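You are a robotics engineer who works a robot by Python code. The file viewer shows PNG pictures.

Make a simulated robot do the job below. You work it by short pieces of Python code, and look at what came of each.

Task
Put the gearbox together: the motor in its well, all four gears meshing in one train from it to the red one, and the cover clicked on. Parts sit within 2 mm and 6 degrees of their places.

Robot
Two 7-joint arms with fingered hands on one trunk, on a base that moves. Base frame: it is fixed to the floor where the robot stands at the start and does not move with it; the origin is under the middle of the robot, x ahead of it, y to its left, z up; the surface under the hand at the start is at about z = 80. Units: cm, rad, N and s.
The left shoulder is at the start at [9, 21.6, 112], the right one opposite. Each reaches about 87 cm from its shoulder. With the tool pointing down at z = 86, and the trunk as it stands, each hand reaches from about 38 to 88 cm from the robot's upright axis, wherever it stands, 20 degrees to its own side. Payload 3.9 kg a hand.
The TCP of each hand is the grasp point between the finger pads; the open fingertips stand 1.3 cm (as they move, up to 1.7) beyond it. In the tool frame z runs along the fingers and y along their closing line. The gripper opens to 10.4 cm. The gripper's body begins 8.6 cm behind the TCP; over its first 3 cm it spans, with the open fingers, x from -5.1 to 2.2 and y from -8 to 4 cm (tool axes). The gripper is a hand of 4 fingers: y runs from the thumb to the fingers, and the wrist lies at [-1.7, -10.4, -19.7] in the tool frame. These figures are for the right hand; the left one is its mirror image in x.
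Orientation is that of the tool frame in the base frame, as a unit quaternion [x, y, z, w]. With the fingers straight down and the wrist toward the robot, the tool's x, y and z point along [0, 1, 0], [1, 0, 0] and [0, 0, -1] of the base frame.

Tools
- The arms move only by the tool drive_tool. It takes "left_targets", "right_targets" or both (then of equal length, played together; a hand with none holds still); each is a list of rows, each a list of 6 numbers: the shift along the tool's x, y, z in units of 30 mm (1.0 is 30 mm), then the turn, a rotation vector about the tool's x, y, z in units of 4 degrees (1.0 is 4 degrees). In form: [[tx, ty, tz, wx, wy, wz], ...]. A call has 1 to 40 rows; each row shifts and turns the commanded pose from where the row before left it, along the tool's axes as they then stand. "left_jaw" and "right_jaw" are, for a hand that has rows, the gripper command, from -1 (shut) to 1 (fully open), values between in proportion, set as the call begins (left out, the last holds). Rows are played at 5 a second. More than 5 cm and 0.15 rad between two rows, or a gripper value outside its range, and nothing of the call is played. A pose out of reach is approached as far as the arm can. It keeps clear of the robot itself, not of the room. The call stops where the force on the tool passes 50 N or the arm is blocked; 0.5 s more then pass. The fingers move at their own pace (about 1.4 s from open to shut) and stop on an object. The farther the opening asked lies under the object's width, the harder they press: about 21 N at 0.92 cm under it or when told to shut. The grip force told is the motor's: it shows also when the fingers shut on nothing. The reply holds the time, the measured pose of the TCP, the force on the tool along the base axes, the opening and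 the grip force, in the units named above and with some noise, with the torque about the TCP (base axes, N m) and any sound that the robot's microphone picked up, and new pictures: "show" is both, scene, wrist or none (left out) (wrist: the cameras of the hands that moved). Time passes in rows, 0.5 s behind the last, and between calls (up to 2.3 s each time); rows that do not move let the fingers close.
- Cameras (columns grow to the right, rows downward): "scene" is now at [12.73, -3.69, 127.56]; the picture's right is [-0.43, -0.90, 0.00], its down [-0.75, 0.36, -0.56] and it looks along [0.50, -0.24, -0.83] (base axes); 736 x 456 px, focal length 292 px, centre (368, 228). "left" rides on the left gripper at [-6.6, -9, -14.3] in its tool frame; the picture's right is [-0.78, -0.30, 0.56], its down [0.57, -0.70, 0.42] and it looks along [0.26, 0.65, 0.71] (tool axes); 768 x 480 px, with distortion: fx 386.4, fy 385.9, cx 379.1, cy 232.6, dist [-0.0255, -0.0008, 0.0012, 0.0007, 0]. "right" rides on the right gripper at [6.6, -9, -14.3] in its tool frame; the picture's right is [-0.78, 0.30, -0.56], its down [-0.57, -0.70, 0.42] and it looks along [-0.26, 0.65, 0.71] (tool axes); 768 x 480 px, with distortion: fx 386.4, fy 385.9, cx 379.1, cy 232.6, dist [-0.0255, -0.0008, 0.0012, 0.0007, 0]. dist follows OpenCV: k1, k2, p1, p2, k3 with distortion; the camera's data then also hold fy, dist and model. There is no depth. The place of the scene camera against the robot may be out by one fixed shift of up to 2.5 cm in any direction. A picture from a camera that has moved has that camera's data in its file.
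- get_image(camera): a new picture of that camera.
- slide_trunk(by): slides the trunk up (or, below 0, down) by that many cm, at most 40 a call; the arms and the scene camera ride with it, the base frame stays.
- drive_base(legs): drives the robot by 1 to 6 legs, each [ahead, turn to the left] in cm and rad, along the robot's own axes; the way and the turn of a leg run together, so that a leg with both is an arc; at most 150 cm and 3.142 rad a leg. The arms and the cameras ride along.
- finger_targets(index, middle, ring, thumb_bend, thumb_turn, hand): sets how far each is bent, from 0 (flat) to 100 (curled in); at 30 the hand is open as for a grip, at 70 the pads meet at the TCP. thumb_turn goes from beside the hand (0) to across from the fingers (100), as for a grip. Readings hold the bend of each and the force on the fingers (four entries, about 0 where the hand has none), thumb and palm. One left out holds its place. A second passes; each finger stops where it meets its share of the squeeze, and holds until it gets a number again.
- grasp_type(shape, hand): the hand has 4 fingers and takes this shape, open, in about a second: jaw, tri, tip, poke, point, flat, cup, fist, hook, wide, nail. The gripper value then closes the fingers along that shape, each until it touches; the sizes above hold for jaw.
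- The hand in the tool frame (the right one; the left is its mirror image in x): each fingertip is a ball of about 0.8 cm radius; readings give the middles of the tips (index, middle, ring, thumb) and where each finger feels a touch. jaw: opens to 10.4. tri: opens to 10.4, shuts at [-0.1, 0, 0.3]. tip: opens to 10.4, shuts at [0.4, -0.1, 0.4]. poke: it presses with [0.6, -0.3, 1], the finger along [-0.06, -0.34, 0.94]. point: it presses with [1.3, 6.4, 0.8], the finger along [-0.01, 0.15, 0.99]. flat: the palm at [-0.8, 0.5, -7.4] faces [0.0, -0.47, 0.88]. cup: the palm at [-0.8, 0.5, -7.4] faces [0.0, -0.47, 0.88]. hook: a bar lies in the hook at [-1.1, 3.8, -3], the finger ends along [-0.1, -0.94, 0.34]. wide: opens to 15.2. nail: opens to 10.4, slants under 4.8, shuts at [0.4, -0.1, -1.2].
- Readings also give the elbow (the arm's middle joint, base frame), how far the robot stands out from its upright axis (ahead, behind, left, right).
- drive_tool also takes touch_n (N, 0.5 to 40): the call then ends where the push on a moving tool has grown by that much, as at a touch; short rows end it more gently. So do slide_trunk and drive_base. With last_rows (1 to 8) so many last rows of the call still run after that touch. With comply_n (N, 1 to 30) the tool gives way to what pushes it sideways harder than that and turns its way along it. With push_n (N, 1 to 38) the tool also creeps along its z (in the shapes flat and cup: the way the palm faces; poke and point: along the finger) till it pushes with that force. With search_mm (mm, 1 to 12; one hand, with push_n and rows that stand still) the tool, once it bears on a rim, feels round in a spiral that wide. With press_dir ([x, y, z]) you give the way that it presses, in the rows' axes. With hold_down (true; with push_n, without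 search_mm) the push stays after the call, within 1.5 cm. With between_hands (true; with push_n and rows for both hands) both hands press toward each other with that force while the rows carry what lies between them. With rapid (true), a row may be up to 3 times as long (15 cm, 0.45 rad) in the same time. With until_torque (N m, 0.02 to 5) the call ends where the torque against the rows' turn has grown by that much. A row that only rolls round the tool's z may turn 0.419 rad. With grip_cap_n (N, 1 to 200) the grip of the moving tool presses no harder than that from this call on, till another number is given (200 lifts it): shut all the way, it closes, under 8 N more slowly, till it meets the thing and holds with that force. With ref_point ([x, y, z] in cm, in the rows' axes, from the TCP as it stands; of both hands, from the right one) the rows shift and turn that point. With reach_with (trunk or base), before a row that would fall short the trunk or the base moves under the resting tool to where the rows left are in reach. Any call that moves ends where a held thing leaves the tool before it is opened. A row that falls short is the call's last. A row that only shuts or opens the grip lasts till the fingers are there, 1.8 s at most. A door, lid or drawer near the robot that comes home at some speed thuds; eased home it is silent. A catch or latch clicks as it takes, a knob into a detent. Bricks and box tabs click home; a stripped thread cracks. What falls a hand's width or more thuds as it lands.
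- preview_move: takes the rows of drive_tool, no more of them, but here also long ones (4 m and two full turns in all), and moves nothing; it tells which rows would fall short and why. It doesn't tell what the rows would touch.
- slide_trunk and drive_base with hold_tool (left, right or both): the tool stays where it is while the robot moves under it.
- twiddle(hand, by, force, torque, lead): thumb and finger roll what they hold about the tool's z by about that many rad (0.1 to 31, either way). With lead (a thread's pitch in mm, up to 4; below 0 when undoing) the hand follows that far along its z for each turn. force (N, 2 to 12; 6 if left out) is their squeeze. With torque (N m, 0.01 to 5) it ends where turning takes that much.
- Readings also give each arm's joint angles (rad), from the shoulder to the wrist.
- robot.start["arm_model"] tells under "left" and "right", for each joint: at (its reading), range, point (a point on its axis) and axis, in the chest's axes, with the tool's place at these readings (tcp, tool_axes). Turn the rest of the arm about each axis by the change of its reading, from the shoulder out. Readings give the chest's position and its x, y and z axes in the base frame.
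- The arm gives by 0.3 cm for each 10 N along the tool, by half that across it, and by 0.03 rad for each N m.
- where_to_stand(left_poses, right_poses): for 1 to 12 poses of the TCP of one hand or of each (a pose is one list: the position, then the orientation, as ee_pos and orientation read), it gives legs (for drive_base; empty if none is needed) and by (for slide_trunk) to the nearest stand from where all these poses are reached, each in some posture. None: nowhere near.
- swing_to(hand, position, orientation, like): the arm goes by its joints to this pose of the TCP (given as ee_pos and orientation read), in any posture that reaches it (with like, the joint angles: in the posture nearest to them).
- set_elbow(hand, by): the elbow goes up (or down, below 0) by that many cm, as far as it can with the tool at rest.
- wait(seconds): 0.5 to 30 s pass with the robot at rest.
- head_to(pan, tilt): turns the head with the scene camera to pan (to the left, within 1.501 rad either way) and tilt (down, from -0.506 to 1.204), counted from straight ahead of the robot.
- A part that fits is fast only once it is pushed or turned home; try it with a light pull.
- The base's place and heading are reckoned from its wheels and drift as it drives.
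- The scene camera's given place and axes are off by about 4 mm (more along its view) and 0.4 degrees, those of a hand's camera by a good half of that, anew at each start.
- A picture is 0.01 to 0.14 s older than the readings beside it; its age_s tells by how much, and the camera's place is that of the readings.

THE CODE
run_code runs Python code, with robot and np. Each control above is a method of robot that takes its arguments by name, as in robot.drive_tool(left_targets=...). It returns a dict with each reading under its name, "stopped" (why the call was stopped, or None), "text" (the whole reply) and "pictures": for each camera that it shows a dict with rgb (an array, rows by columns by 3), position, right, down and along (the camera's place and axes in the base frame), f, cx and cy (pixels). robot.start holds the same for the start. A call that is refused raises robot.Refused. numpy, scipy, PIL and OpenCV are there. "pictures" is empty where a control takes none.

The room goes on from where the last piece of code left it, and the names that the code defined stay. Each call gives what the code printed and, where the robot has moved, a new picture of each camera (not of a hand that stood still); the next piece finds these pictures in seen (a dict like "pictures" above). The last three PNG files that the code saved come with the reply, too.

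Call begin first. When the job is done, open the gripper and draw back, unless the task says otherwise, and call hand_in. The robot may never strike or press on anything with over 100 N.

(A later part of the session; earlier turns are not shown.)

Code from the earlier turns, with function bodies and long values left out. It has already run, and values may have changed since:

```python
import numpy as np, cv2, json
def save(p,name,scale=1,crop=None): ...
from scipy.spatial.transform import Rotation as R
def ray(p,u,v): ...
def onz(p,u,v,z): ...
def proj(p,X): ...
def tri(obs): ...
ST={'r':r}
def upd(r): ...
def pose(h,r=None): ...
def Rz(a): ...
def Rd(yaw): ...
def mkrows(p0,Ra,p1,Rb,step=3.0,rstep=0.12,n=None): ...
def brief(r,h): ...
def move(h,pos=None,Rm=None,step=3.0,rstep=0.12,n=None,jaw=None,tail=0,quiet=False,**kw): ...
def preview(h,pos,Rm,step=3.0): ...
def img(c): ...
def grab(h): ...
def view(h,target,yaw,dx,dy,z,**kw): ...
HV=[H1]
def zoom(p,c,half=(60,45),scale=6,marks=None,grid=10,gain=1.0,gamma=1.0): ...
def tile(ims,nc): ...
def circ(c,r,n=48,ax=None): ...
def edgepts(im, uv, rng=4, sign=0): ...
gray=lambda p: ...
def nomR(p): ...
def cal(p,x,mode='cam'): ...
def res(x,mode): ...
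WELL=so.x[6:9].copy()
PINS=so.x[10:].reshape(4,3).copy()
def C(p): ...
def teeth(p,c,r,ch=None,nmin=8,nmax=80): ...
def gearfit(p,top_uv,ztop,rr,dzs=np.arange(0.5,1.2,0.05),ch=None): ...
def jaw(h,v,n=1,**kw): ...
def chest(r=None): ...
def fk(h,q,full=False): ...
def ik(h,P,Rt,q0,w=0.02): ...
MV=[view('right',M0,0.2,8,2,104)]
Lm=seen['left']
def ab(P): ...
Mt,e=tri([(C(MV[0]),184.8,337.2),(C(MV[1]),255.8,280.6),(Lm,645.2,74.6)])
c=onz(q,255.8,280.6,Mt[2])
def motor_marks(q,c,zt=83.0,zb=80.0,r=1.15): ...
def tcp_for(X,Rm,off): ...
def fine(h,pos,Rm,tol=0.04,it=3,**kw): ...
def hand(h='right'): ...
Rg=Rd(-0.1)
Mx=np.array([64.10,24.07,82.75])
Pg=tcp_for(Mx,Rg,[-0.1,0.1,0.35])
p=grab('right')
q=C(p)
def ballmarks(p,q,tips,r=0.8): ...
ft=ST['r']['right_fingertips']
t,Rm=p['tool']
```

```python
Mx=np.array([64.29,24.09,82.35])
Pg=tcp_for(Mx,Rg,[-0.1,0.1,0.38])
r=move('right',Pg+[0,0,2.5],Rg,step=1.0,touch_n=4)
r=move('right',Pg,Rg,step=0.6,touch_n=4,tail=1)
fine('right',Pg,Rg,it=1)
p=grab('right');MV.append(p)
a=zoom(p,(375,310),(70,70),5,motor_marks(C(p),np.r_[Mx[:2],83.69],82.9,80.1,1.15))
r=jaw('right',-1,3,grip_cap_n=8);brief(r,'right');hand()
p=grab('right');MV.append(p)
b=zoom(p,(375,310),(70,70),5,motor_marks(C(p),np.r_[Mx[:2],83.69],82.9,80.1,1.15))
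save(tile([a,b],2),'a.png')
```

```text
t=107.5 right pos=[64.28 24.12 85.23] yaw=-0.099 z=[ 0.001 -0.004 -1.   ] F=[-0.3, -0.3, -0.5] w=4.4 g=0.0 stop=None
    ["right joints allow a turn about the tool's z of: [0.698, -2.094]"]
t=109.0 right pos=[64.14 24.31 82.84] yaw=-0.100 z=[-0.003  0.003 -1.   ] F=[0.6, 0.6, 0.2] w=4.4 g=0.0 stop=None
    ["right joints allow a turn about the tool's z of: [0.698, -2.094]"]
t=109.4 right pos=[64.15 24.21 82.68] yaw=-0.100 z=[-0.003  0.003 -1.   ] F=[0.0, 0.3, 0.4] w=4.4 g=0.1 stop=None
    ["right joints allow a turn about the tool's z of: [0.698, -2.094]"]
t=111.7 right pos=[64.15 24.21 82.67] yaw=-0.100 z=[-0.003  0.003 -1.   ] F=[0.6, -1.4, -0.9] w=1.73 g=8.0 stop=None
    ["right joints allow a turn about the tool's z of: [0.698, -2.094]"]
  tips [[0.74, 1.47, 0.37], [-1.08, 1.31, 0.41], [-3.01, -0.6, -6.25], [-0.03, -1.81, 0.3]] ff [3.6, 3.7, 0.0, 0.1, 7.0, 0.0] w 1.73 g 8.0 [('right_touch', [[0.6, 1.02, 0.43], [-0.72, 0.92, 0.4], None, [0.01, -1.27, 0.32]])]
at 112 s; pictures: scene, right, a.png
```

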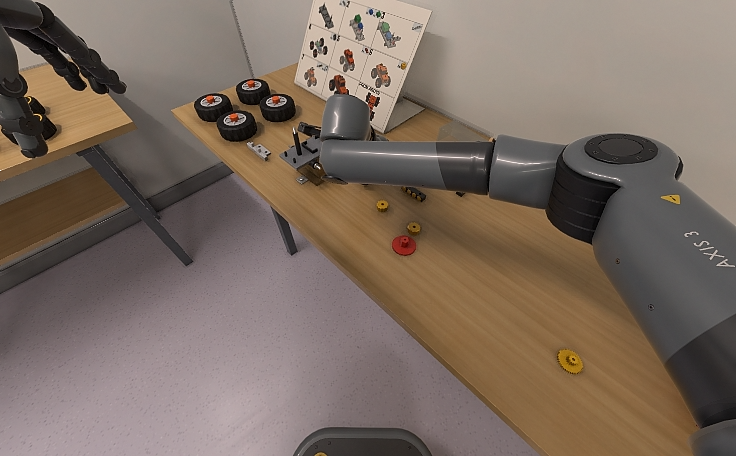

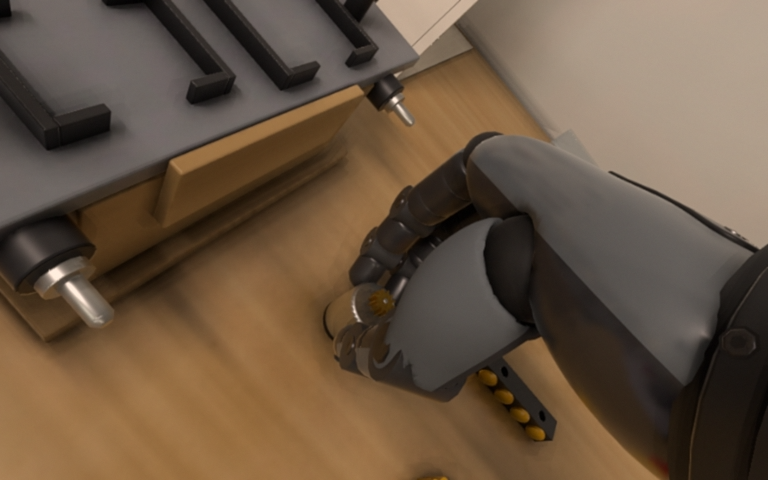

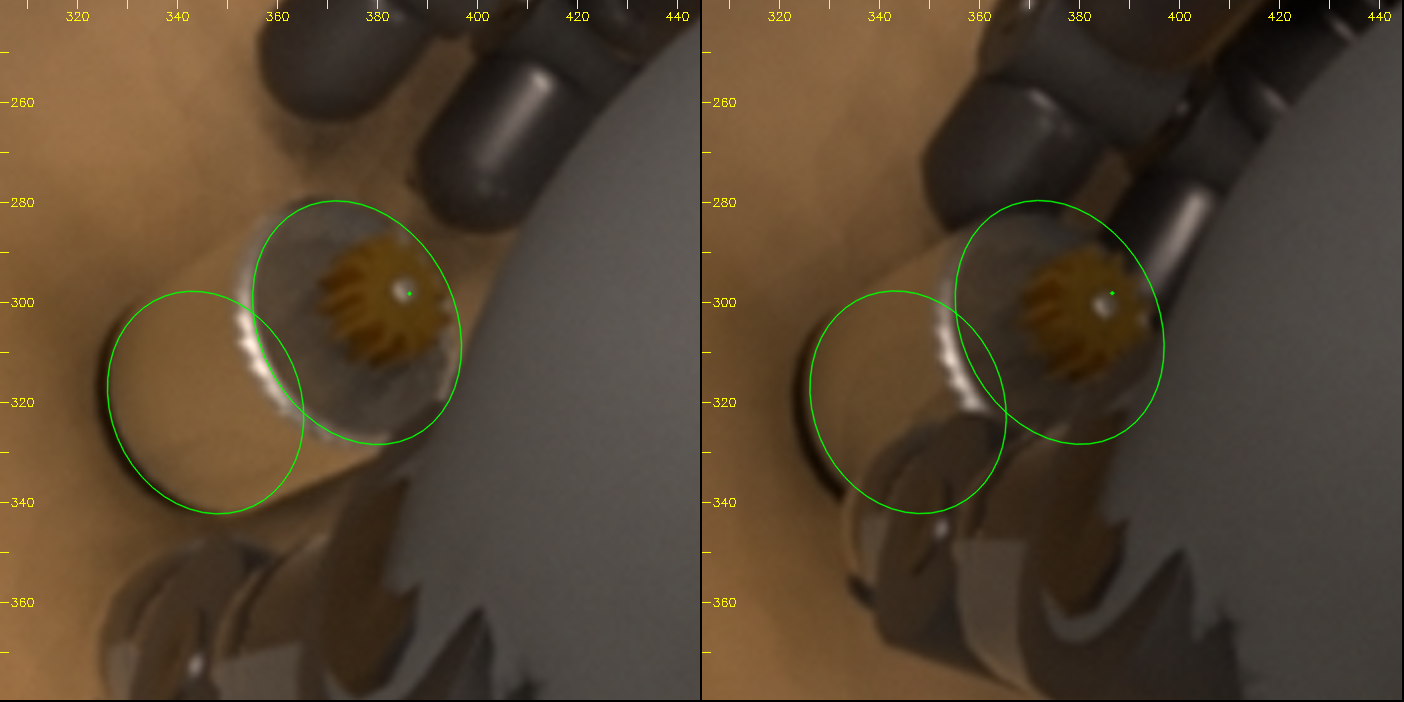

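```python
p0_,Ra=pose('right')
r=move('right',p0_+[0,0,3],Rg,step=0.8)
r=move('right',p0_+[0,0,18],Rg,step=2.0);hand()
r=move('right',[56,2,103],Rd(0.4),step=2.5)
p=grab('right');a=zoom(p,(375,310),(70,70),5)
r=upd(robot.drive_base(legs=[[0,-1.15]]))
print(r['stopped'],r['robot x, y, heading']);brief(r,'right');hand()
r=upd(robot.head_to(pan=-0.15,tilt=0.95))
p=grab('right');b=zoom(p,(375,310),(70,70),5)
save(tile([a,b],2),'a.png')
```

```text
t=113.0 right pos=[64.17 24.16 85.72] yaw=-0.100 z=[-0.    -0.006 -1.   ] F=[0.6, 0.2, -1.4] w=1.63 g=8.0 stop=None
    ["right joints allow a turn about the tool's z of: [0.873, -2.094]"]
t=115.0 right pos=[ 64.02  24.27 100.81] yaw=-0.099 z=[ 0.008 -0.    -1.   ] F=[0.1, 0.4, -0.5] w=1.63 g=7.8 stop=None
    ["right joints allow a turn about the tool's z of: [0.873, -2.094]"]
  tips [[0.74, 1.47, 0.37], [-1.08, 1.31, 0.41], [-2.93, -0.42, -6.36], [-0.03, -1.81, 0.3]] ff [3.5, 3.8, 0.2, 0.1, 7.2, 0.0] w 1.63 g 7.8 [('right_touch', [[0.61, 1.05, 0.43], [-0.69, 0.88, 0.37], None, [-0.04, -1.33, 0.3]])]
t=118.1 right pos=[ 55.92   1.85 103.02] yaw=0.396 z=[-0.004  0.005 -1.   ] F=[-0.2, -0.7, -1.1] w=1.69 g=5.9 stop=None
    ["right joints allow a turn about the tool's z of: [2.618, -3.84]"]
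None [0.37, 0.16, -0.768]
t=121.9 right pos=[ 25.79 -49.64 102.97] yaw=-0.730 z=[ 0.004  0.006 -1.   ] F=[0.4, -0.9, -0.6] w=1.59 g=7.8 stop=None
  tips [[0.81, 1.55, 0.42], [-1.08, 1.31, 0.41], [-3.01, -0.38, -6.45], [-0.03, -1.81, 0.3]] ff [4.4, 3.6, 0.0, 0.0, 7.3, 0.0] w 1.59 g 7.8 [('right_touch', [[0.6, 1.04, 0.4], [-0.63, 0.91, 0.38], None, [0.08, -1.22, 0.31]])]
at 123 s; pictures: scene, right, left, a.png
```

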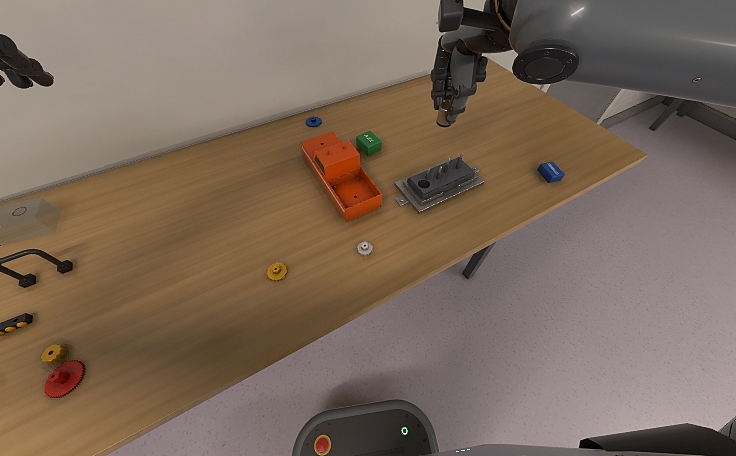

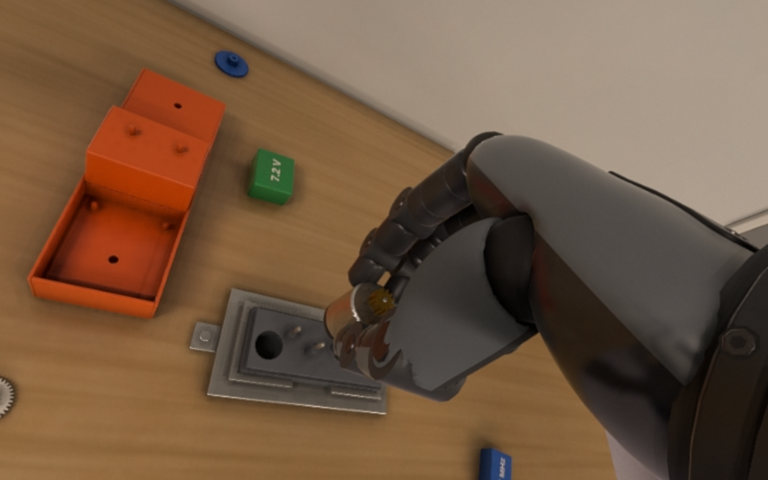

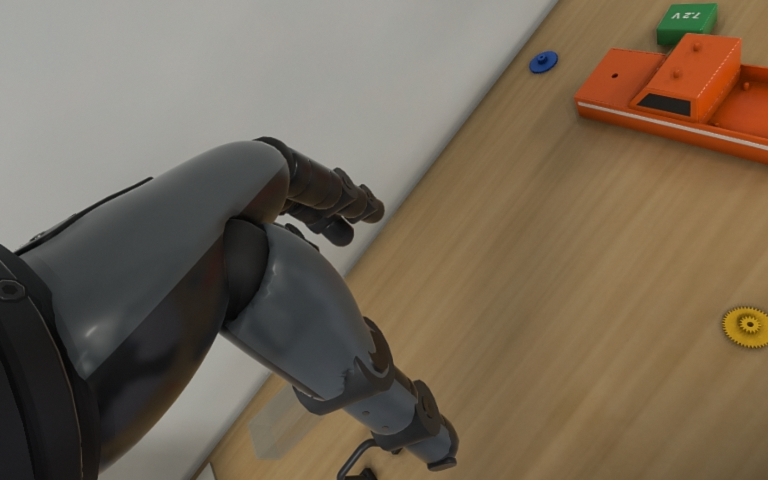

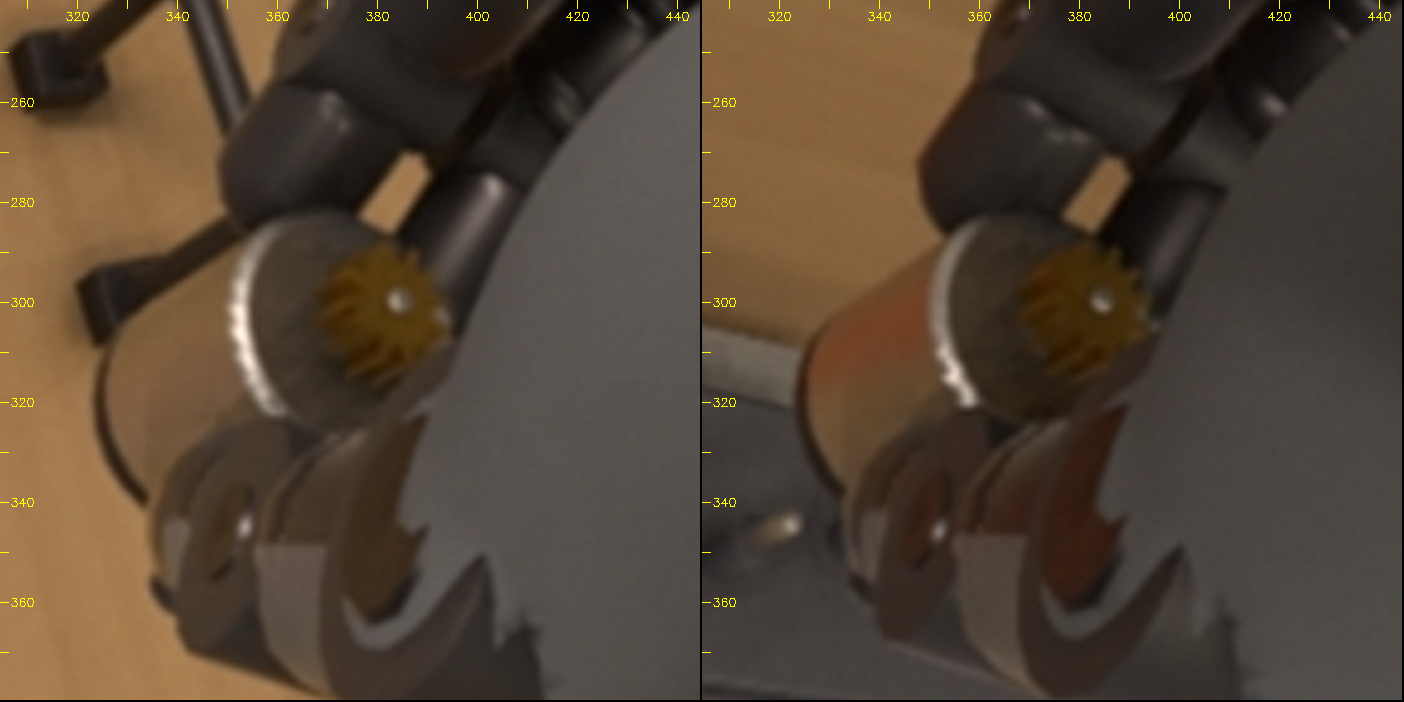

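```python
Wn=onz(C(p),268,345,WELL[2]);print(Wn,WELL)
RcL=R.from_matrix(pose('left')[1].T@nomR(seen['left'])).as_matrix(); tcL=np.array([-6.62,-9.0,-14.2])
def left_look(T,az,el,D,uv,roll):
    d=np.array([np.cos(az)*np.cos(el),np.sin(az)*np.cos(el),-np.sin(el)])
    dc=np.array([(uv[0]-379)/386,(uv[1]-232.6)/386,1]);dt=RcL@dc/np.linalg.norm(dc)
    up=R.from_rotvec(d*roll).apply([0,0,1.])
    Rm=R.align_vectors([d,up],[dt,[0,1,0]],weights=[1e6,1])[0].as_matrix()
    return np.array(T)-d*D-Rm@tcL,Rm
hullL=np.array([[x,y,z] for x in(-2.9,5.1) for y in(-5.2,4.2) for z in(-12.9,-1)])
qL=np.array(ST['r']['left_joint angles'])
T=np.array([27.3,-55,86.])
for az in(-1.5,-1.3):
  for uv in[(560,240),(560,120)]:
    for roll in(-0.4,0,0.4):
        P,Rm=left_look(T,az,0.22,30,uv,roll)
        q,e=ik('left',P,Rm,qL);pts=fk('left',q,True)[2]
        Hh=P+hullL@Rm.T
        print(az,uv,roll,'P',P.round(1),'z',Rm[:,2].round(2),'minz',Hh[:,2].min().round(1),'wrist',pts[5].round(1),'elbow',pts[3].round(1),q.round(2),round(e,2))
```

```text
[ 27.755 -52.313  83.232] [ 28.287 -51.999  83.232]
-1.5 (560, 240) -0.4 P [ 34.3 -40.7  87.8] z [-0.04 -0.78 -0.63] minz 83.1 wrist [ 32.5 -18.9  92.2] elbow [20.  11.6 81.3] [-0.1   0.06 -0.64  2.1  -0.02 -0.49  0.34] 0.0
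-1.5 (560, 240) 0 P [ 34.2 -41.4  91. ] z [ 0.14 -0.76 -0.63] minz 87.4 wrist [ 32.6 -19.6  95.3] elbow [26.  11.7 81.8] [ 0.04  0.21 -0.69  2.13 -0.09 -0.5   0.21] 0.0
-1.5 (560, 240) 0.4 P [ 32.9 -42.1  93.8] z [ 0.31 -0.77 -0.56] minz 89.4 wrist [ 31.5 -20.3  98.2] elbow [32.  11.1 83.5] [ 0.2   0.36 -0.79  2.15 -0.16 -0.52  0.09] 0.0
-1.5 (560, 120) -0.4 P [ 35.8 -38.5  85.2] z [ 0.08 -0.58 -0.81] minz 82.3 wrist [ 32.  -18.8  94.9] elbow [31.6 13.9 83.5] [ 0.13  0.42 -0.79  2.13 -0.27 -0.78  0.82] 0.0
-1.5 (560, 120) 0 P [ 36.8 -39.3  89.2] z [ 0.34 -0.58 -0.74] minz 86.0 wrist [ 31.1 -19.4  97.6] elbow [36.5 12.6 85.9] [ 0.29  0.53 -0.88  2.15 -0.37 -0.81  0.69] 0.0
-1.5 (560, 120) 0.4 P [ 36.1 -40.2  93.2] z [ 0.55 -0.6  -0.59] minz 89.1 wrist [ 29.2 -20.   99.7] elbow [40.3 10.7 88.7] [ 0.44  0.61 -0.98  2.16 -0.46 -0.85  0.52] 0.0
-1.3 (560, 240) -0.4 P [ 31.3 -39.6  87.8] z [ 0.12 -0.77 -0.63] minz 83.1 wrist [ 25.2 -18.6  92.3] elbow [33.9 13.8 84.6] [ 0.2   0.49 -1.01  2.04 -0.89 -0.78  1.64] 0.0
-1.3 (560, 240) 0 P [ 31.4 -40.3  91. ] z [ 0.29 -0.72 -0.63] minz 87.4 wrist [ 25.4 -19.2  95.3] elbow [36.  12.  85.6] [ 0.3   0.51 -1.02  2.09 -0.8  -0.79  1.21] 0.0
-1.3 (560, 240) 0.4 P [ 30.2 -41.3  93.8] z [ 0.46 -0.69 -0.56] minz 89.4 wrist [ 24.5 -20.2  98.2] elbow [38.9  9.2 87.5] [ 0.45  0.53 -1.09  2.13 -0.7  -0.84  0.82] 0.0
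-1.3 (560, 120) -0.4 P [ 32.3 -37.1  85.2] z [ 0.2  -0.55 -0.81] minz 82.3 wrist [ 24.7 -18.6  94.9] elbow [36.2 12.6 85.7] [ 0.3   0.53 -1.08  2.14 -0.59 -1.09  1.32] 0.0
-1.3 (560, 120) 0 P [ 33.4 -37.7  89.2] z [ 0.45 -0.5  -0.74] minz 86.0 wrist [ 24.  -19.4  97.6] elbow [40.1  9.7 88.5] [ 0.48  0.58 -1.16  2.17 -0.59 -1.19  1.06] 0.0
-1.3 (560, 120) 0.4 P [ 33.  -38.8  93.2] z [ 0.66 -0.48 -0.59] minz 89.1 wrist [ 22.2 -20.4  99.7] elbow [42.7  6.1 91.4] [ 0.66  0.59 -1.24  2.17 -0.59 -1.27  0.77] 0.0
at 123 s; pictures: none, as the robot has not moved
```

```python
qE=np.array([1.2,1.0,-1.0,2.1,0.6,-1.2,1.0])
for az in(-1.4,-1.2):
  for uv in[(450,80),(560,90)]:
    for roll in(0,0.35):
        P,Rm=left_look(T,az,0.3,30,uv,roll)
        q,e=ik('left',P,Rm,qE);pts=fk('left',q,True)[2]
        Hh=P+hullL@Rm.T
        print(az,uv,roll,'P',P.round(1),'z',Rm[:,2].round(2),'minz',Hh[:,2].min().round(1),'wrist',pts[5].round(1),'elbow',pts[3].round(1),q.round(2),round(e,2))
P,Rm=left_look(T,-1.3,0.3,31,(560,100),0.1)
preview('left',P+[0,0,10],Rm)
```

```text
-1.4 (450, 80) 0 P [ 33.3 -38.   85.7] z [ 0.21 -0.3  -0.93] minz 84.5 wrist [ 29.  -21.9 100.7] elbow [47.9  7.3 99. ] [ 0.88  0.83 -1.32  2.23  0.06 -1.12  1.16] 0.0
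-1.4 (450, 80) 0.35 P [ 34.6 -38.7  88.9] z [ 0.47 -0.29 -0.83] minz 86.8 wrist [ 27.2 -22.9 102.8] elbow [ 48.8   4.3 102.6] [ 1.05  0.82 -1.41  2.23  0.05 -1.23  0.96] 0.0
-1.4 (560, 90) 0 P [ 35.8 -38.1  90.3] z [ 0.43 -0.42 -0.8 ] minz 87.5 wrist [ 27.3 -20.4 101. ] elbow [48.2  7.2 99.7] [ 0.91  0.84 -1.37  2.24 -0.24 -1.24  1.23] 0.0
-1.4 (560, 90) 0.35 P [ 35.4 -39.3  94. ] z [ 0.63 -0.44 -0.65] minz 90.4 wrist [ 25.6 -21.2 102.6] elbow [ 48.9   4.3 102.9] [ 1.07  0.82 -1.45  2.24 -0.26 -1.29  1.  ] 0.0
-1.2 (450, 80) 0 P [ 29.8 -37.1  85.7] z [ 0.27 -0.26 -0.93] minz 84.5 wrist [ 22.4 -22.2 100.7] elbow [46.6  2.6 98.2] [ 0.95  0.67 -1.43  2.24 -0.01 -1.46  1.36] 0.0
-1.2 (450, 80) 0.35 P [ 31.2 -37.6  88.9] z [ 0.52 -0.19 -0.83] minz 86.8 wrist [ 20.8 -23.6 102.8] elbow [ 47.2  -0.9 102.5] [ 1.14  0.65 -1.5   2.23  0.06 -1.57  1.14] 0.0
-1.2 (560, 90) 0 P [ 32.2 -36.7  90.3] z [ 0.51 -0.33 -0.8 ] minz 87.5 wrist [ 20.4 -21.1 101. ] elbow [46.8  1.2 99.6] [ 1.02  0.66 -1.5   2.24 -0.22 -1.64  1.36] 0.0
-1.2 (560, 90) 0.35 P [ 32.1 -38.   94. ] z [ 0.7  -0.3  -0.65] minz 90.4 wrist [ 18.9 -22.2 102.6] elbow [ 47.1  -2.1 103.7] [ 1.2   0.63 -1.57  2.22 -0.19 -1.69  1.12] 0.0
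left hand would fall short: row 4, 5, 6, 7, 9 (row 4: joint 1, 4 at its end (1 is at the shoulder); short by 1.0 cm and 0.035 rad; another posture of the arm reaches the last pose; with reach_with the robot looks for a place from which the rows are in reach)
left fingertips at the last pose, as now bent (base frame): [[33.7, -42.4, 104.2], [35.7, -41.6, 105.0], [37.6, -40.5, 106.2], [32.8, -31.9, 98.4]]
at 123 s; pictures: scene
```

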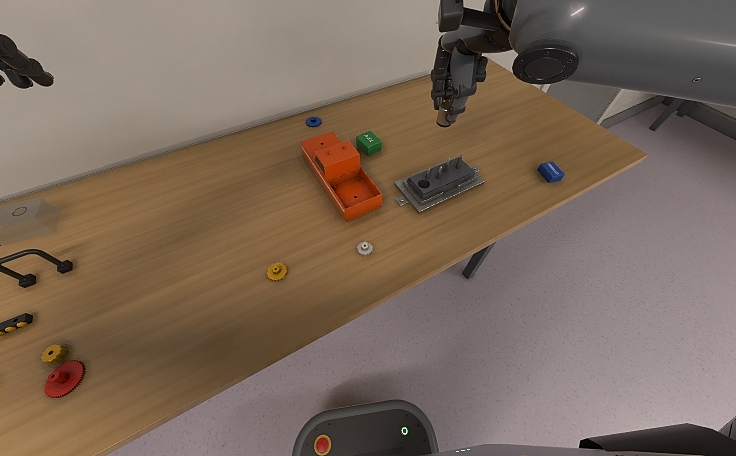

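```python
HC=np.array([26.7,-56.5,83])
NV=[view('right',HC,-0.5,6,1,95)]
r=upd(robot.grasp_type(shape='fist',hand='left'))
r=upd(robot.set_elbow(hand='left',by=8));print(r['left_elbow'],r['left_joint angles'])
PL,RL=left_look(T,-1.35,0.28,32,(560,100),0.1);print(PL)
LP1=np.array([52,-26,104.])
preview('left',LP1,RL)
r=move('left',LP1,RL);print(r['left_elbow'],r['left_joint angles'])
preview('left',PL+[0,0,6],RL)
```

```text
t=125.4 right pos=[ 23.18 -61.25  94.88] yaw=-0.498 z=[ 0.001  0.003 -1.   ] F=[-0.8, -0.8, -0.1] w=1.66 g=8.4 stop=None
    ["right joints allow a turn about the tool's z of: [2.618, -3.316]"]
[40.09, 31.0, 116.84] [-0.365, 1.756, 0.988, 2.302, 1.691, -1.433, 0.799]
[ 34.335 -36.226  91.581]
every row is in reach
left fingertips at the last pose, as now bent (base frame): [[48.5, -23.4, 107.6], [50.1, -22.5, 108.2], [51.5, -21.4, 109.1], [49.4, -27.3, 105.5]]
t=131.1 left pos=[ 52.13 -25.88 104.04] yaw=-1.435 z=[ 0.499 -0.429 -0.753] F=[1.1, 0.2, 0.1] w=0.0 g=0.1 stop=None
    ["left joints allow a turn about the tool's z of: [2.269, -1.571]"]
[41.81, 25.21, 122.97] [-0.67, 2.105, 0.536, 2.342, -0.016, -0.531, 1.632]
left hand would fall short: row 6, 7, 8 (row 6: joint 1, 2 at its end (1 is at the shoulder); short by 0.5 cm and 0.0 rad; another posture of the arm reaches the last pose; with reach_with the robot looks for a place from which the rows are in reach)
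left fingertips at the last pose, as now bent (base frame): [[30.7, -33.7, 101.1], [32.3, -32.8, 101.6], [33.7, -31.7, 102.6], [31.6, -37.6, 99.0]]
at 131 s; pictures: scene, right, left
```

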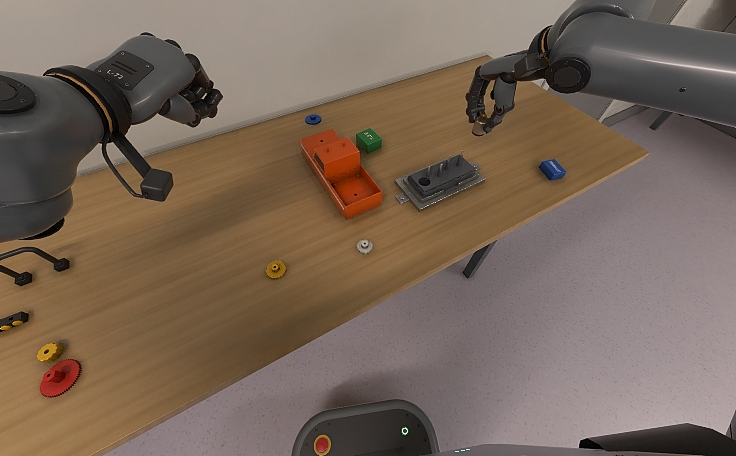

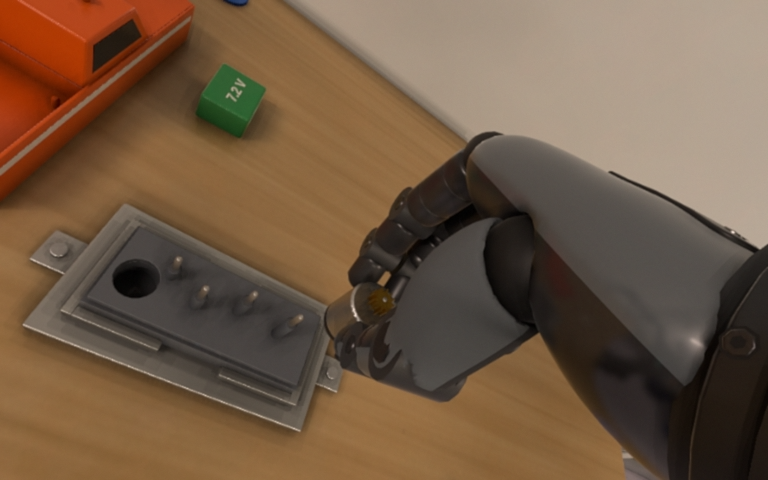

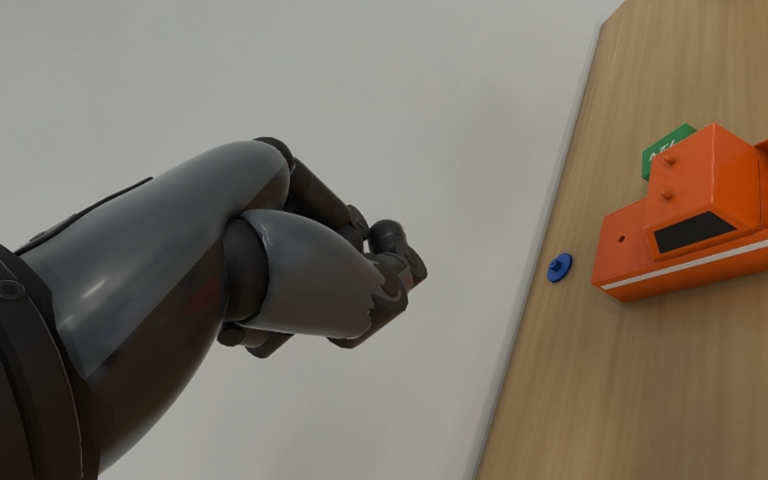

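```python
r=upd(robot.set_elbow(hand='left',by=-16));print(r['left_elbow'],r['left_joint angles'])
preview('left',PL+[0,0,6],RL)
```

```text
[43.12, 25.34, 121.15] [-1.103, 2.058, 0.965, 2.332, 0.035, -0.557, 1.497]
left hand would fall short: row 6, 7, 8 (row 6: joint 1, 2 at its end (1 is at the shoulder); short by 0.4 cm and 0.0 rad; another posture of the arm reaches the last pose; with reach_with the robot looks for a place from which the rows are in reach)
left fingertips at the last pose, as now bent (base frame): [[30.7, -33.6, 101.1], [32.3, -32.7, 101.7], [33.6, -31.6, 102.6], [31.5, -37.5, 99.0]]
at 132 s; pictures: scene
```

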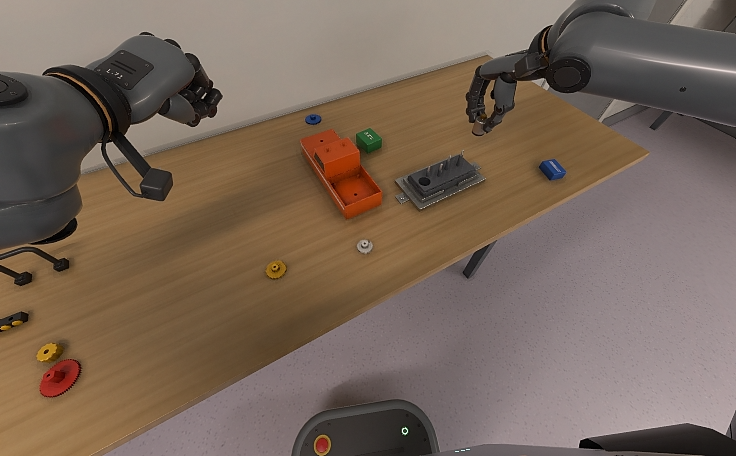

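```python
def quat(Rm): return [float(v) for v in R.from_matrix(Rm).as_quat()]
def jpath(h,q1):
    q0=np.array(ST['r'][h+'_joint angles'])
    for t in np.linspace(0,1,6):
        p,Rm,pts=fk(h,q0+(q1-q0)*t,True);print(round(t,1),p.round(1),'wrist',pts[5].round(1),'elbow',pts[3].round(1))
LP1=np.array([52,-24,106.])
q,e=ik('left',LP1,RL,np.array([1.0,1.3,-1.3,2.2,0.0,-0.7,1.2]));print(q,e);jpath('left',q)
```

```text
[ 0.068  2.192 -0.168  2.413 -0.102 -0.425  1.818] 0.0001316516279120066
0.0 [ 52.1 -26.  104.1] wrist [ 42.5  -8.4 113.8] elbow [ 42.6  25.7 120.9]
0.2 [ 50.9 -26.5 103.9] wrist [ 41.9  -8.5 113.7] elbow [ 42.4  25.2 122. ]
0.4 [ 50.4 -26.4 103.9] wrist [ 41.6  -8.4 113.8] elbow [ 41.9  25.1 123.2]
0.6 [ 50.4 -26.  104.2] wrist [ 41.7  -8.  114.2] elbow [ 41.1  25.2 124.4]
0.8 [ 51.  -25.1 104.9] wrist [ 42.   -7.3 114.8] elbow [ 40.1  25.7 125.4]
1.0 [ 52. -24. 106.] wrist [ 42.5  -6.3 115.6] elbow [ 38.8  26.6 126.3]
at 132 s; pictures: none, as the robot has not moved
```

```python
for j1 in (0.2,0.6,1.0,1.4,1.8):
    q,e=ik('left',PL+[0,0,8],RL,np.array([j1,1.0,-1.3,2.2,-0.2,-1.2,1.2]),w=np.array([1,.02,.02,.02,.02,.02,.02]));print(q.round(2),round(e,3),fk('left',q,True)[2][3].round(1))
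q,e=ik('left',PL+[0,0,8],RL,np.array([1.2,1.0,-1.3,2.2,-0.2,-1.2,1.2]),w=np.array([1,.02,.02,.02,.02,.02,.02]));jpath('left',q)
```

```text
[ 0.2  -0.07 -0.79  2.29 -0.52 -1.31  0.01] 0.0 [22.9  2.6 81.9]
[ 0.6   0.48 -0.94  2.36 -0.27 -1.45  0.6 ] 0.0 [40.6  4.8 89. ]
[ 0.94  0.8  -1.17  2.41 -0.1  -1.46  1.  ] 0.02 [48.1  5.4 99.6]
[ 0.98  0.82 -1.2   2.41 -0.08 -1.46  1.04] 0.143 [ 48.5   5.3 100.8]
[ 1.03  0.84 -1.24  2.41 -0.06 -1.45  1.08] 0.277 [ 49.    5.1 102.1]
0.0 [ 52.1 -26.  104.1] wrist [ 42.5  -8.4 113.8] elbow [ 42.6  25.7 120.9]
0.2 [ 61.9 -17.2 106.5] wrist [ 46.2  -3.  113.7] elbow [ 40.3  31.1 116.9]
0.4 [ 64.8 -13.6 104.2] wrist [ 47.2  -1.9 111.2] elbow [ 40.6  32.2 109.2]
0.6 [ 61.1 -19.1 100.3] wrist [ 44.6  -6.7 108.7] elbow [ 43.4  27.4 101.7]
0.8 [ 50.2 -29.4  99.1] wrist [ 37.  -14.1 108.6] elbow [46.8 17.5 98.2]
1.0 [ 34.3 -36.3  99.6] wrist [ 24.8 -18.6 109.2] elbow [ 48.3   5.3 100.2]
at 132 s; pictures: none, as the robot has not moved
```

```python
r=upd(robot.slide_trunk(by=8));print(r['chest position'],r['left_ee_pos'],r['right_ee_pos'])
for j1 in (0.6,1.0,1.4):
    q,e=ik('left',PL+[0,0,8],RL,np.array([j1,1.0,-1.3,2.2,-0.2,-1.2,1.2]),w=np.array([1,.02,.02,.02,.02,.02,.02]));print(q.round(2),round(e,3),fk('left',q,True)[2][3].round(1))
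q,e=ik('left',PL+[0,0,8],RL,np.array([0.9,1.0,-1.3,2.2,-0.2,-1.2,1.2]),w=np.array([1,.02,.02,.02,.02,.02,.02]));jpath('left',q)
preview('left',PL+[0,0,8],RL)
```

```text
[-0.03, 0.01, 117.49] [52.12, -26.1, 111.95] [23.1, -61.35, 102.97]
[ 0.6   0.67 -1.15  2.29 -0.4  -1.3   0.88] 0.0 [43.1  8.9 98.8]
[ 1.    0.87 -1.46  2.33 -0.28 -1.36  1.25] 0.0 [ 48.9   6.4 109.1]
[ 1.4   0.92 -1.79  2.35 -0.18 -1.38  1.57] 0.0 [ 50.    3.4 118.7]
0.0 [ 52.1 -26.1 112.1] wrist [ 42.5  -8.4 121.7] elbow [ 42.6  25.7 128.9]
0.2 [ 62.3 -16.9 112.5] wrist [ 46.8  -2.8 120.2] elbow [ 40.4  31.  124.7]
0.4 [ 65.3 -13.4 108.3] wrist [ 47.9  -1.7 116. ] elbow [ 40.6  32.2 117.1]
0.6 [ 61.1 -19.1 102.8] wrist [ 44.9  -6.7 111.8] elbow [ 43.   27.8 109.5]
0.8 [ 49.9 -29.4 100.2] wrist [ 36.7 -14.3 110.1] elbow [ 46.2  18.7 105.5]
1.0 [ 34.3 -36.2  99.6] wrist [ 24.8 -18.5 109.2] elbow [ 47.9   7.1 106.5]
left hand would fall short: row 6, 7, 8 (row 6: joint 1, 2 at its end (1 is at the shoulder); short by 2.8 cm and 0.0 rad; another posture of the arm reaches the last pose; with reach_with the robot looks for a place from which the rows are in reach)
left fingertips at the last pose, as now bent (base frame): [[30.7, -33.5, 103.2], [32.3, -32.6, 103.8], [33.7, -31.5, 104.7], [31.6, -37.4, 101.1]]
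at 134 s; pictures: scene, right, left
```

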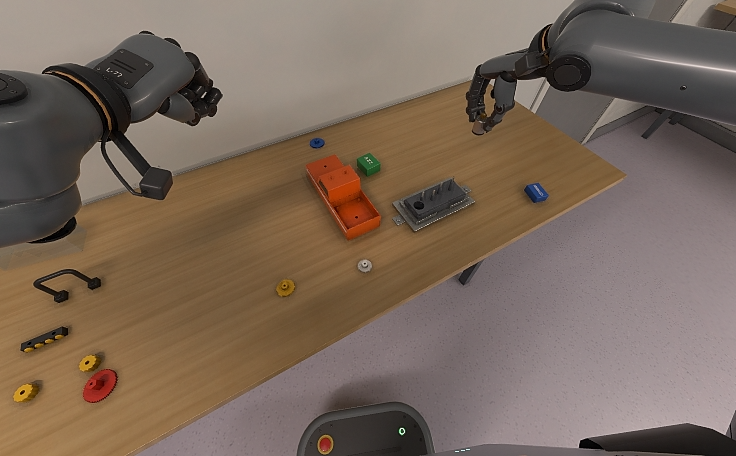

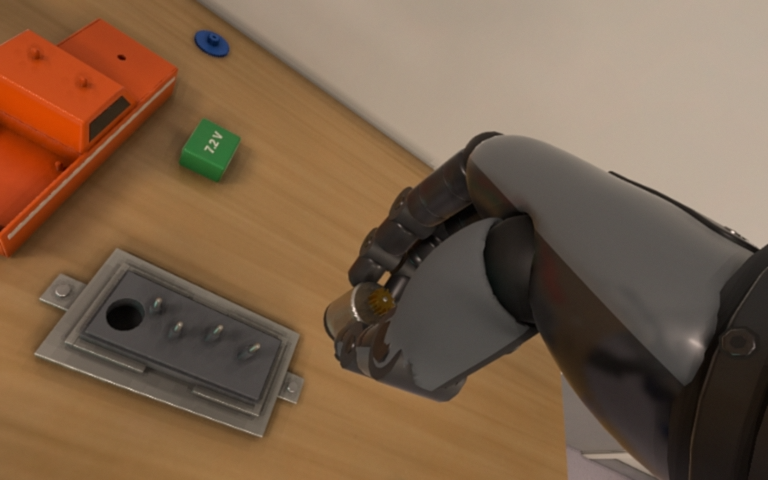

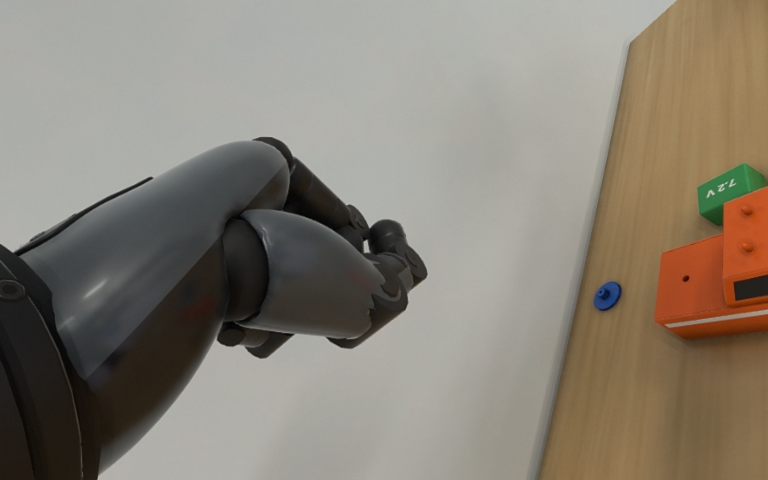

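```python
q,e=ik('left',PL+[0,0,8],RL,np.array([1.1,1.0,-1.3,2.2,-0.2,-1.2,1.2]),w=np.array([1,.02,.02,.02,.02,.02,.02]))
QL=q.copy()
r=upd(robot.swing_to(hand='left',position=list(map(float,PL+[0,0,8])),orientation=quat(RL),like=list(map(float,q))))
brief(r,'left');print(r['left_joint angles'],r['left_elbow'])
r=move('left',PL,RL,step=1.5,touch_n=5,tail=2);print(r['left_joint angles'],r['left_elbow'])
LS=grab('left')
save(zoom(LS,(560,100),(110,90),6),'a.png')
```

```text
t=138.4 left pos=[ 34.41 -36.32  99.53] yaw=-1.440 z=[ 0.502 -0.432 -0.749] F=[0.9, -0.2, -0.1] w=0.0 g=0.1 stop=None
[1.018, 0.869, -1.482, 2.325, -0.279, -1.367, 1.274] [48.98, 6.14, 109.9]
t=142.2 left pos=[ 34.28 -36.24  91.67] yaw=-1.440 z=[ 0.502 -0.432 -0.749] F=[0.0, -0.2, -0.1] w=0.0 g=0.2 stop=None
    ["left joints allow a turn about the tool's z of: [1.92, -1.745]"]
[0.916, 0.815, -1.604, 2.161, -0.485, -1.292, 1.395] [47.71, 6.78, 106.48]
at 142 s; pictures: scene, left, a.png
```

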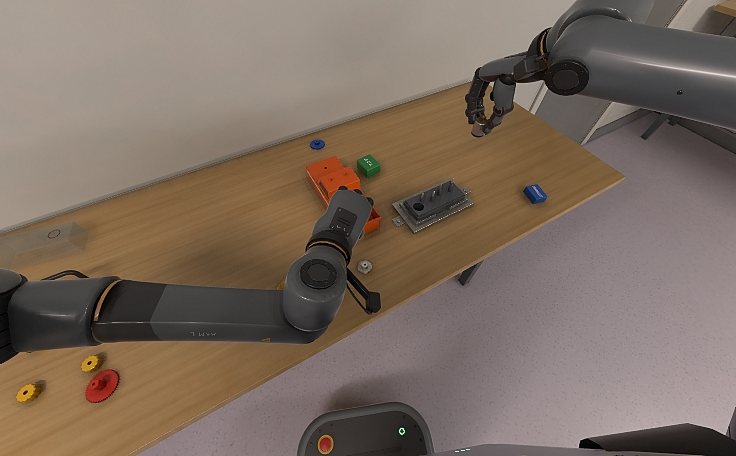

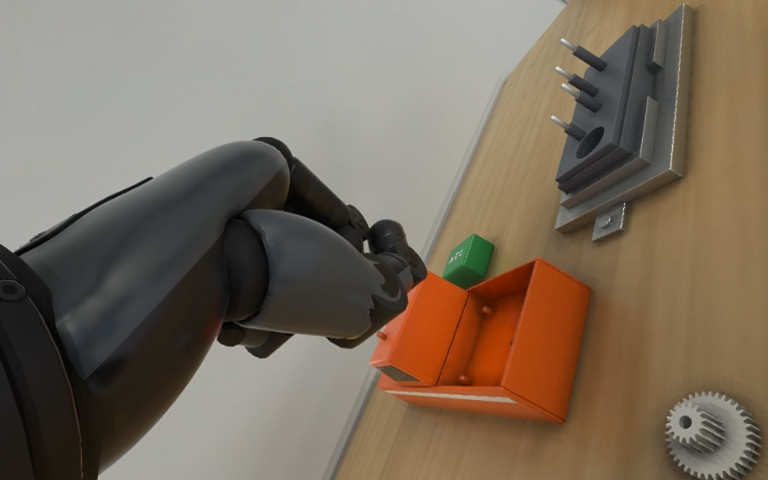

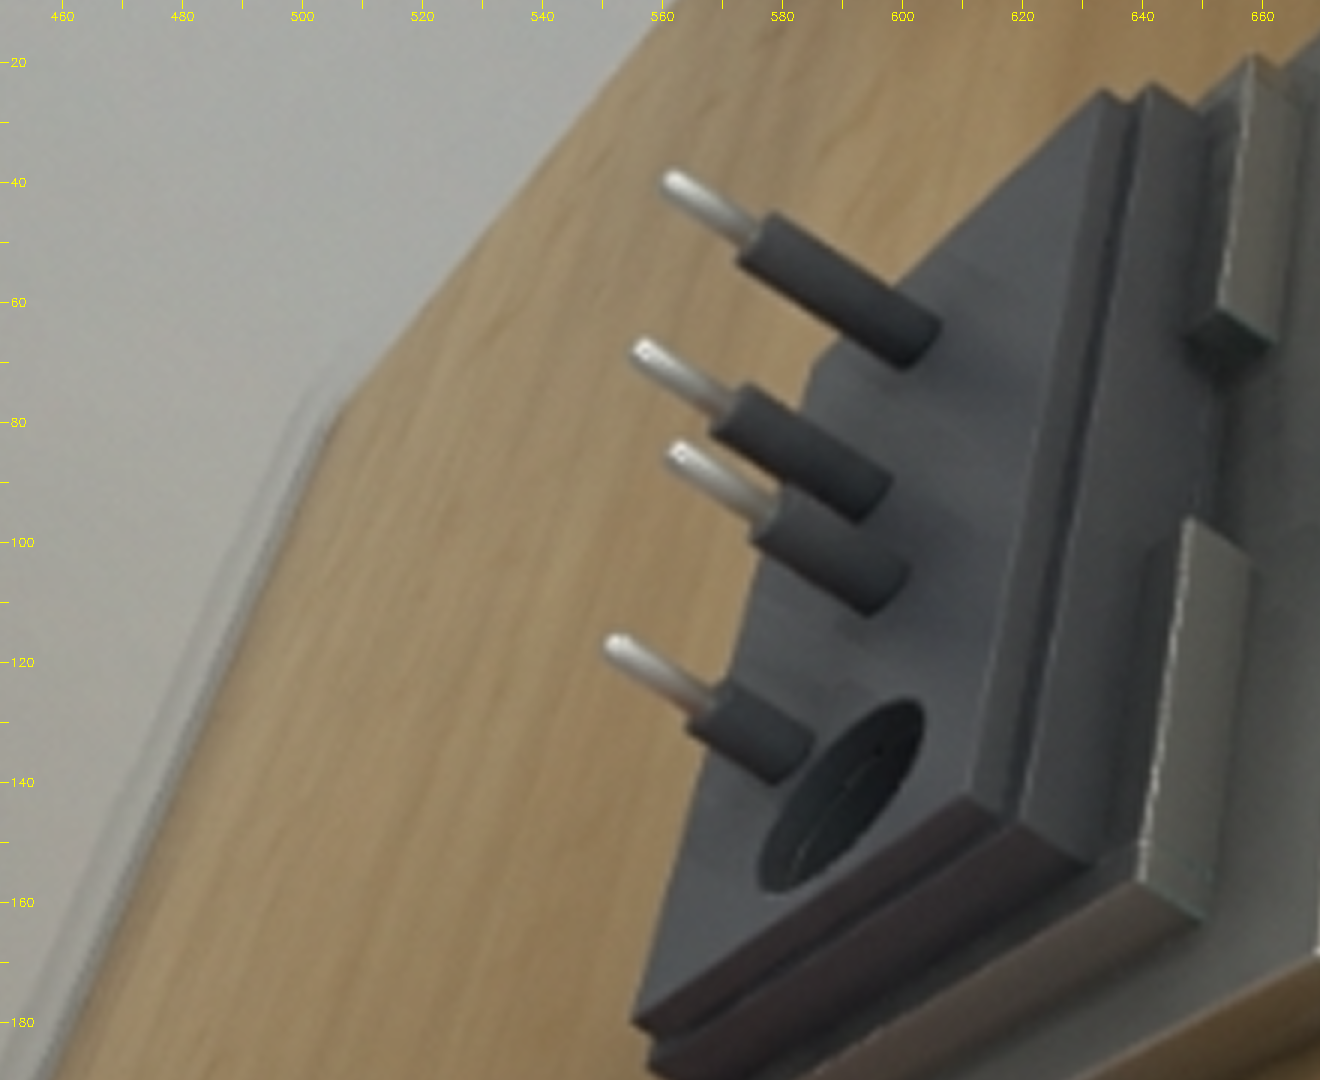

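```python
def ortho(q,c,ang,z,half=(9,5),ppc=60,gain=1.0,marks=None,grid=True):
    # picture of plane z; u axis along angle ang, v up = left of it
    eu=np.array([np.cos(ang),np.sin(ang),0]);ev=np.array([-np.sin(ang),np.cos(ang),0])
    W,Hh=int(2*half[0]*ppc),int(2*half[1]*ppc)
    U,V=np.meshgrid((np.arange(W)-W/2)/ppc,-(np.arange(Hh)-Hh/2)/ppc)
    X=np.array([c[0],c[1],z])+U[...,None]*eu+V[...,None]*ev
    uv=proj(q,X.reshape(-1,3)).reshape(Hh,W,2).astype(np.float32)
    im=cv2.remap(q['rgb'],uv[...,0],uv[...,1],cv2.INTER_CUBIC)
    im=np.ascontiguousarray(np.clip(im*gain,0,255).astype(np.uint8))
    if grid:
        for k in range(-int(half[0]),int(half[0])+1):
            x=int(W/2+k*ppc);cv2.line(im,(x,0),(x,8),(255,255,0),1);cv2.putText(im,str(k),(x-6,20),0,0.4,(255,255,0),1)
        for k in range(-int(half[1]),int(half[1])+1):
            y=int(Hh/2-k*ppc);cv2.line(im,(0,y),(8,y),(255,255,0),1);cv2.putText(im,str(k),(10,y+4),0,0.4,(255,255,0),1)
    for m in marks or []:
        m=np.atleast_2d(np.array(m,float))[:,:2]-np.array(c[:2]);P=np.stack([W/2+m@eu[:2]*ppc,Hh/2-m@ev[:2]*ppc],1)
        if len(P)==1: cv2.circle(im,tuple((P[0]*16).astype(int)),32,(0,255,0),-1,cv2.LINE_AA,4)
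        else: cv2.polylines(im,[(P*16).astype(np.int32)],False,(0,255,0),1,cv2.LINE_AA,4)
    return im
HA=np.radians(-113.5);HC0=np.array([26.7,-56.3])
save(tile([ortho(C(p),HC0,HA,WELL[2],(8,4),50,1.7,[circ(WELL,1.26)]+list(PINS)) for p in HV[1:]],2),'a.png')
```

```text
at 142 s; pictures: a.png
```

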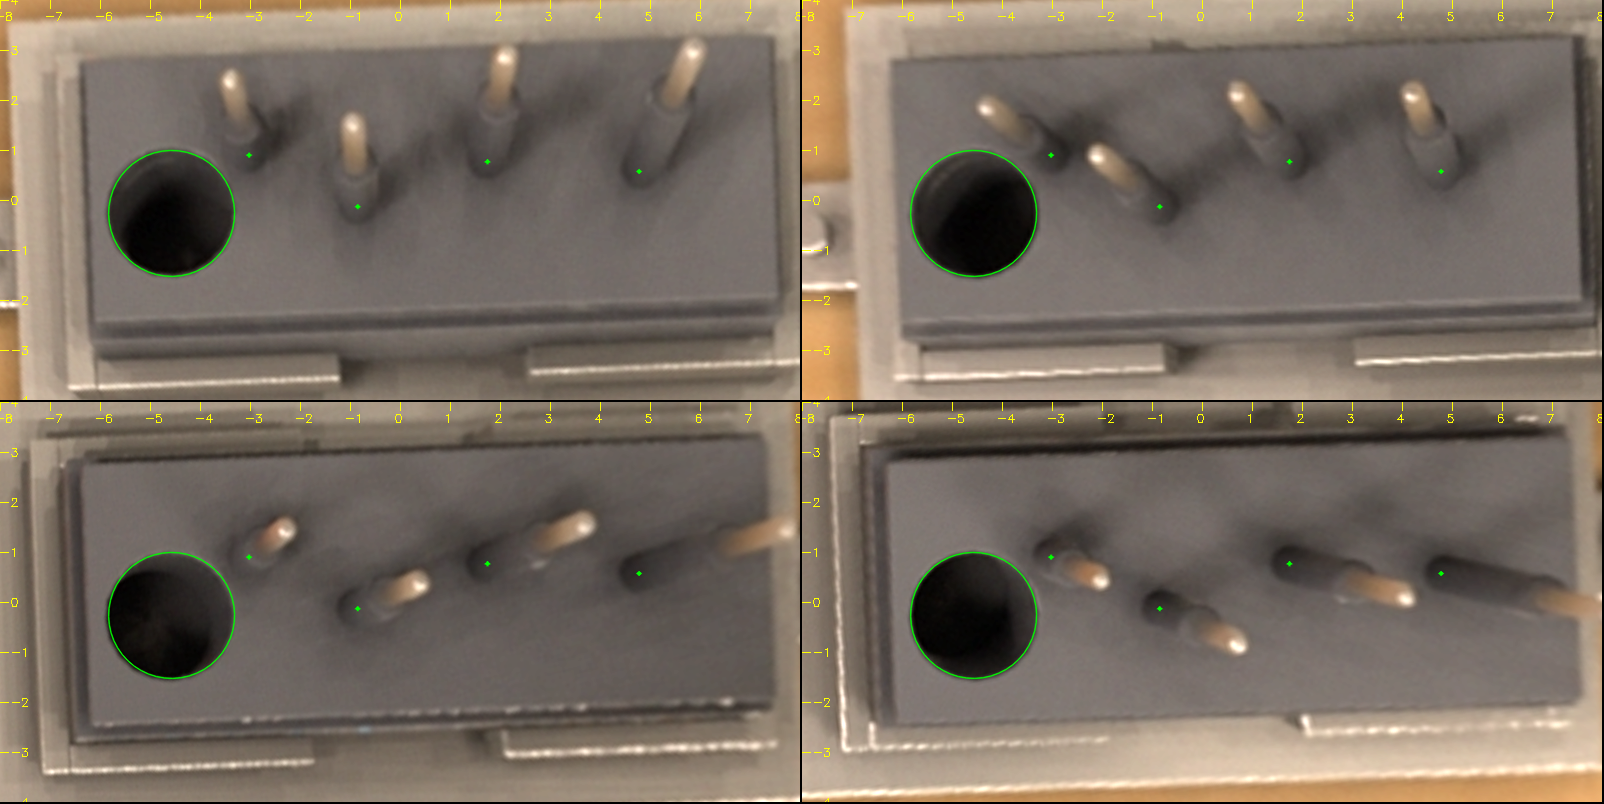

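```python
c_old=np.r_[HC0,WELL[2]]+Rz(HA)@np.array([0.66,0.42,0]);a_old=HA+np.radians(1.88)
loc=lambda X:(np.array(X)-c_old)@Rz(a_old)
MOD={'well':loc(WELL)}
for j in range(4): MOD['p%d'%(j+1)]=loc(PINS[j])
HL,HW=13.73/2,5.25/2
MOD.update(cA=np.array([-HL,HW,0]),cB=np.array([HL,HW,0]),cC=np.array([HL,-HW,0]),cD=np.array([-HL,-HW,0]))
print(MOD)
HP=np.r_[c_old+(Wn-WELL),a_old]
def Hw(X,hp=None):
    hp=HP if hp is None else hp
    X=MOD[X] if isinstance(X,str) else np.array(X,float)
    return X@Rz(hp[3]).T+hp[:3]
def hmarks(q,hp=None):
    m=[proj(q,Hw(circ(MOD['well'],1.26),hp)),proj(q,Hw(np.array([MOD[k] for k in('cA','cB','cC','cD','cA')]),hp))]
    return m+[proj(q,Hw('p%d'%j,hp)) for j in(1,2,3,4)]
save(zoom(NV[0],(205,305),(135,90),6,hmarks(C(NV[0])),gain=1.6),'a.png')
```

```text
{'well': array([-5.257, -0.507,  0.   ]), 'p1': array([-3.669,  0.608,  2.573]), 'p2': array([-1.531, -0.494,  3.076]), 'p3': array([1.092, 0.318, 3.543]), 'p4': array([4.116, 0.026, 4.078]), 'cA': array([-6.865,  2.625,  0.   ]), 'cB': array([6.865, 2.625, 0.   ]), 'cC': array([ 6.865, -2.625,  0.   ]), 'cD': array([-6.865, -2.625,  0.   ])}
at 142 s; pictures: a.png
```

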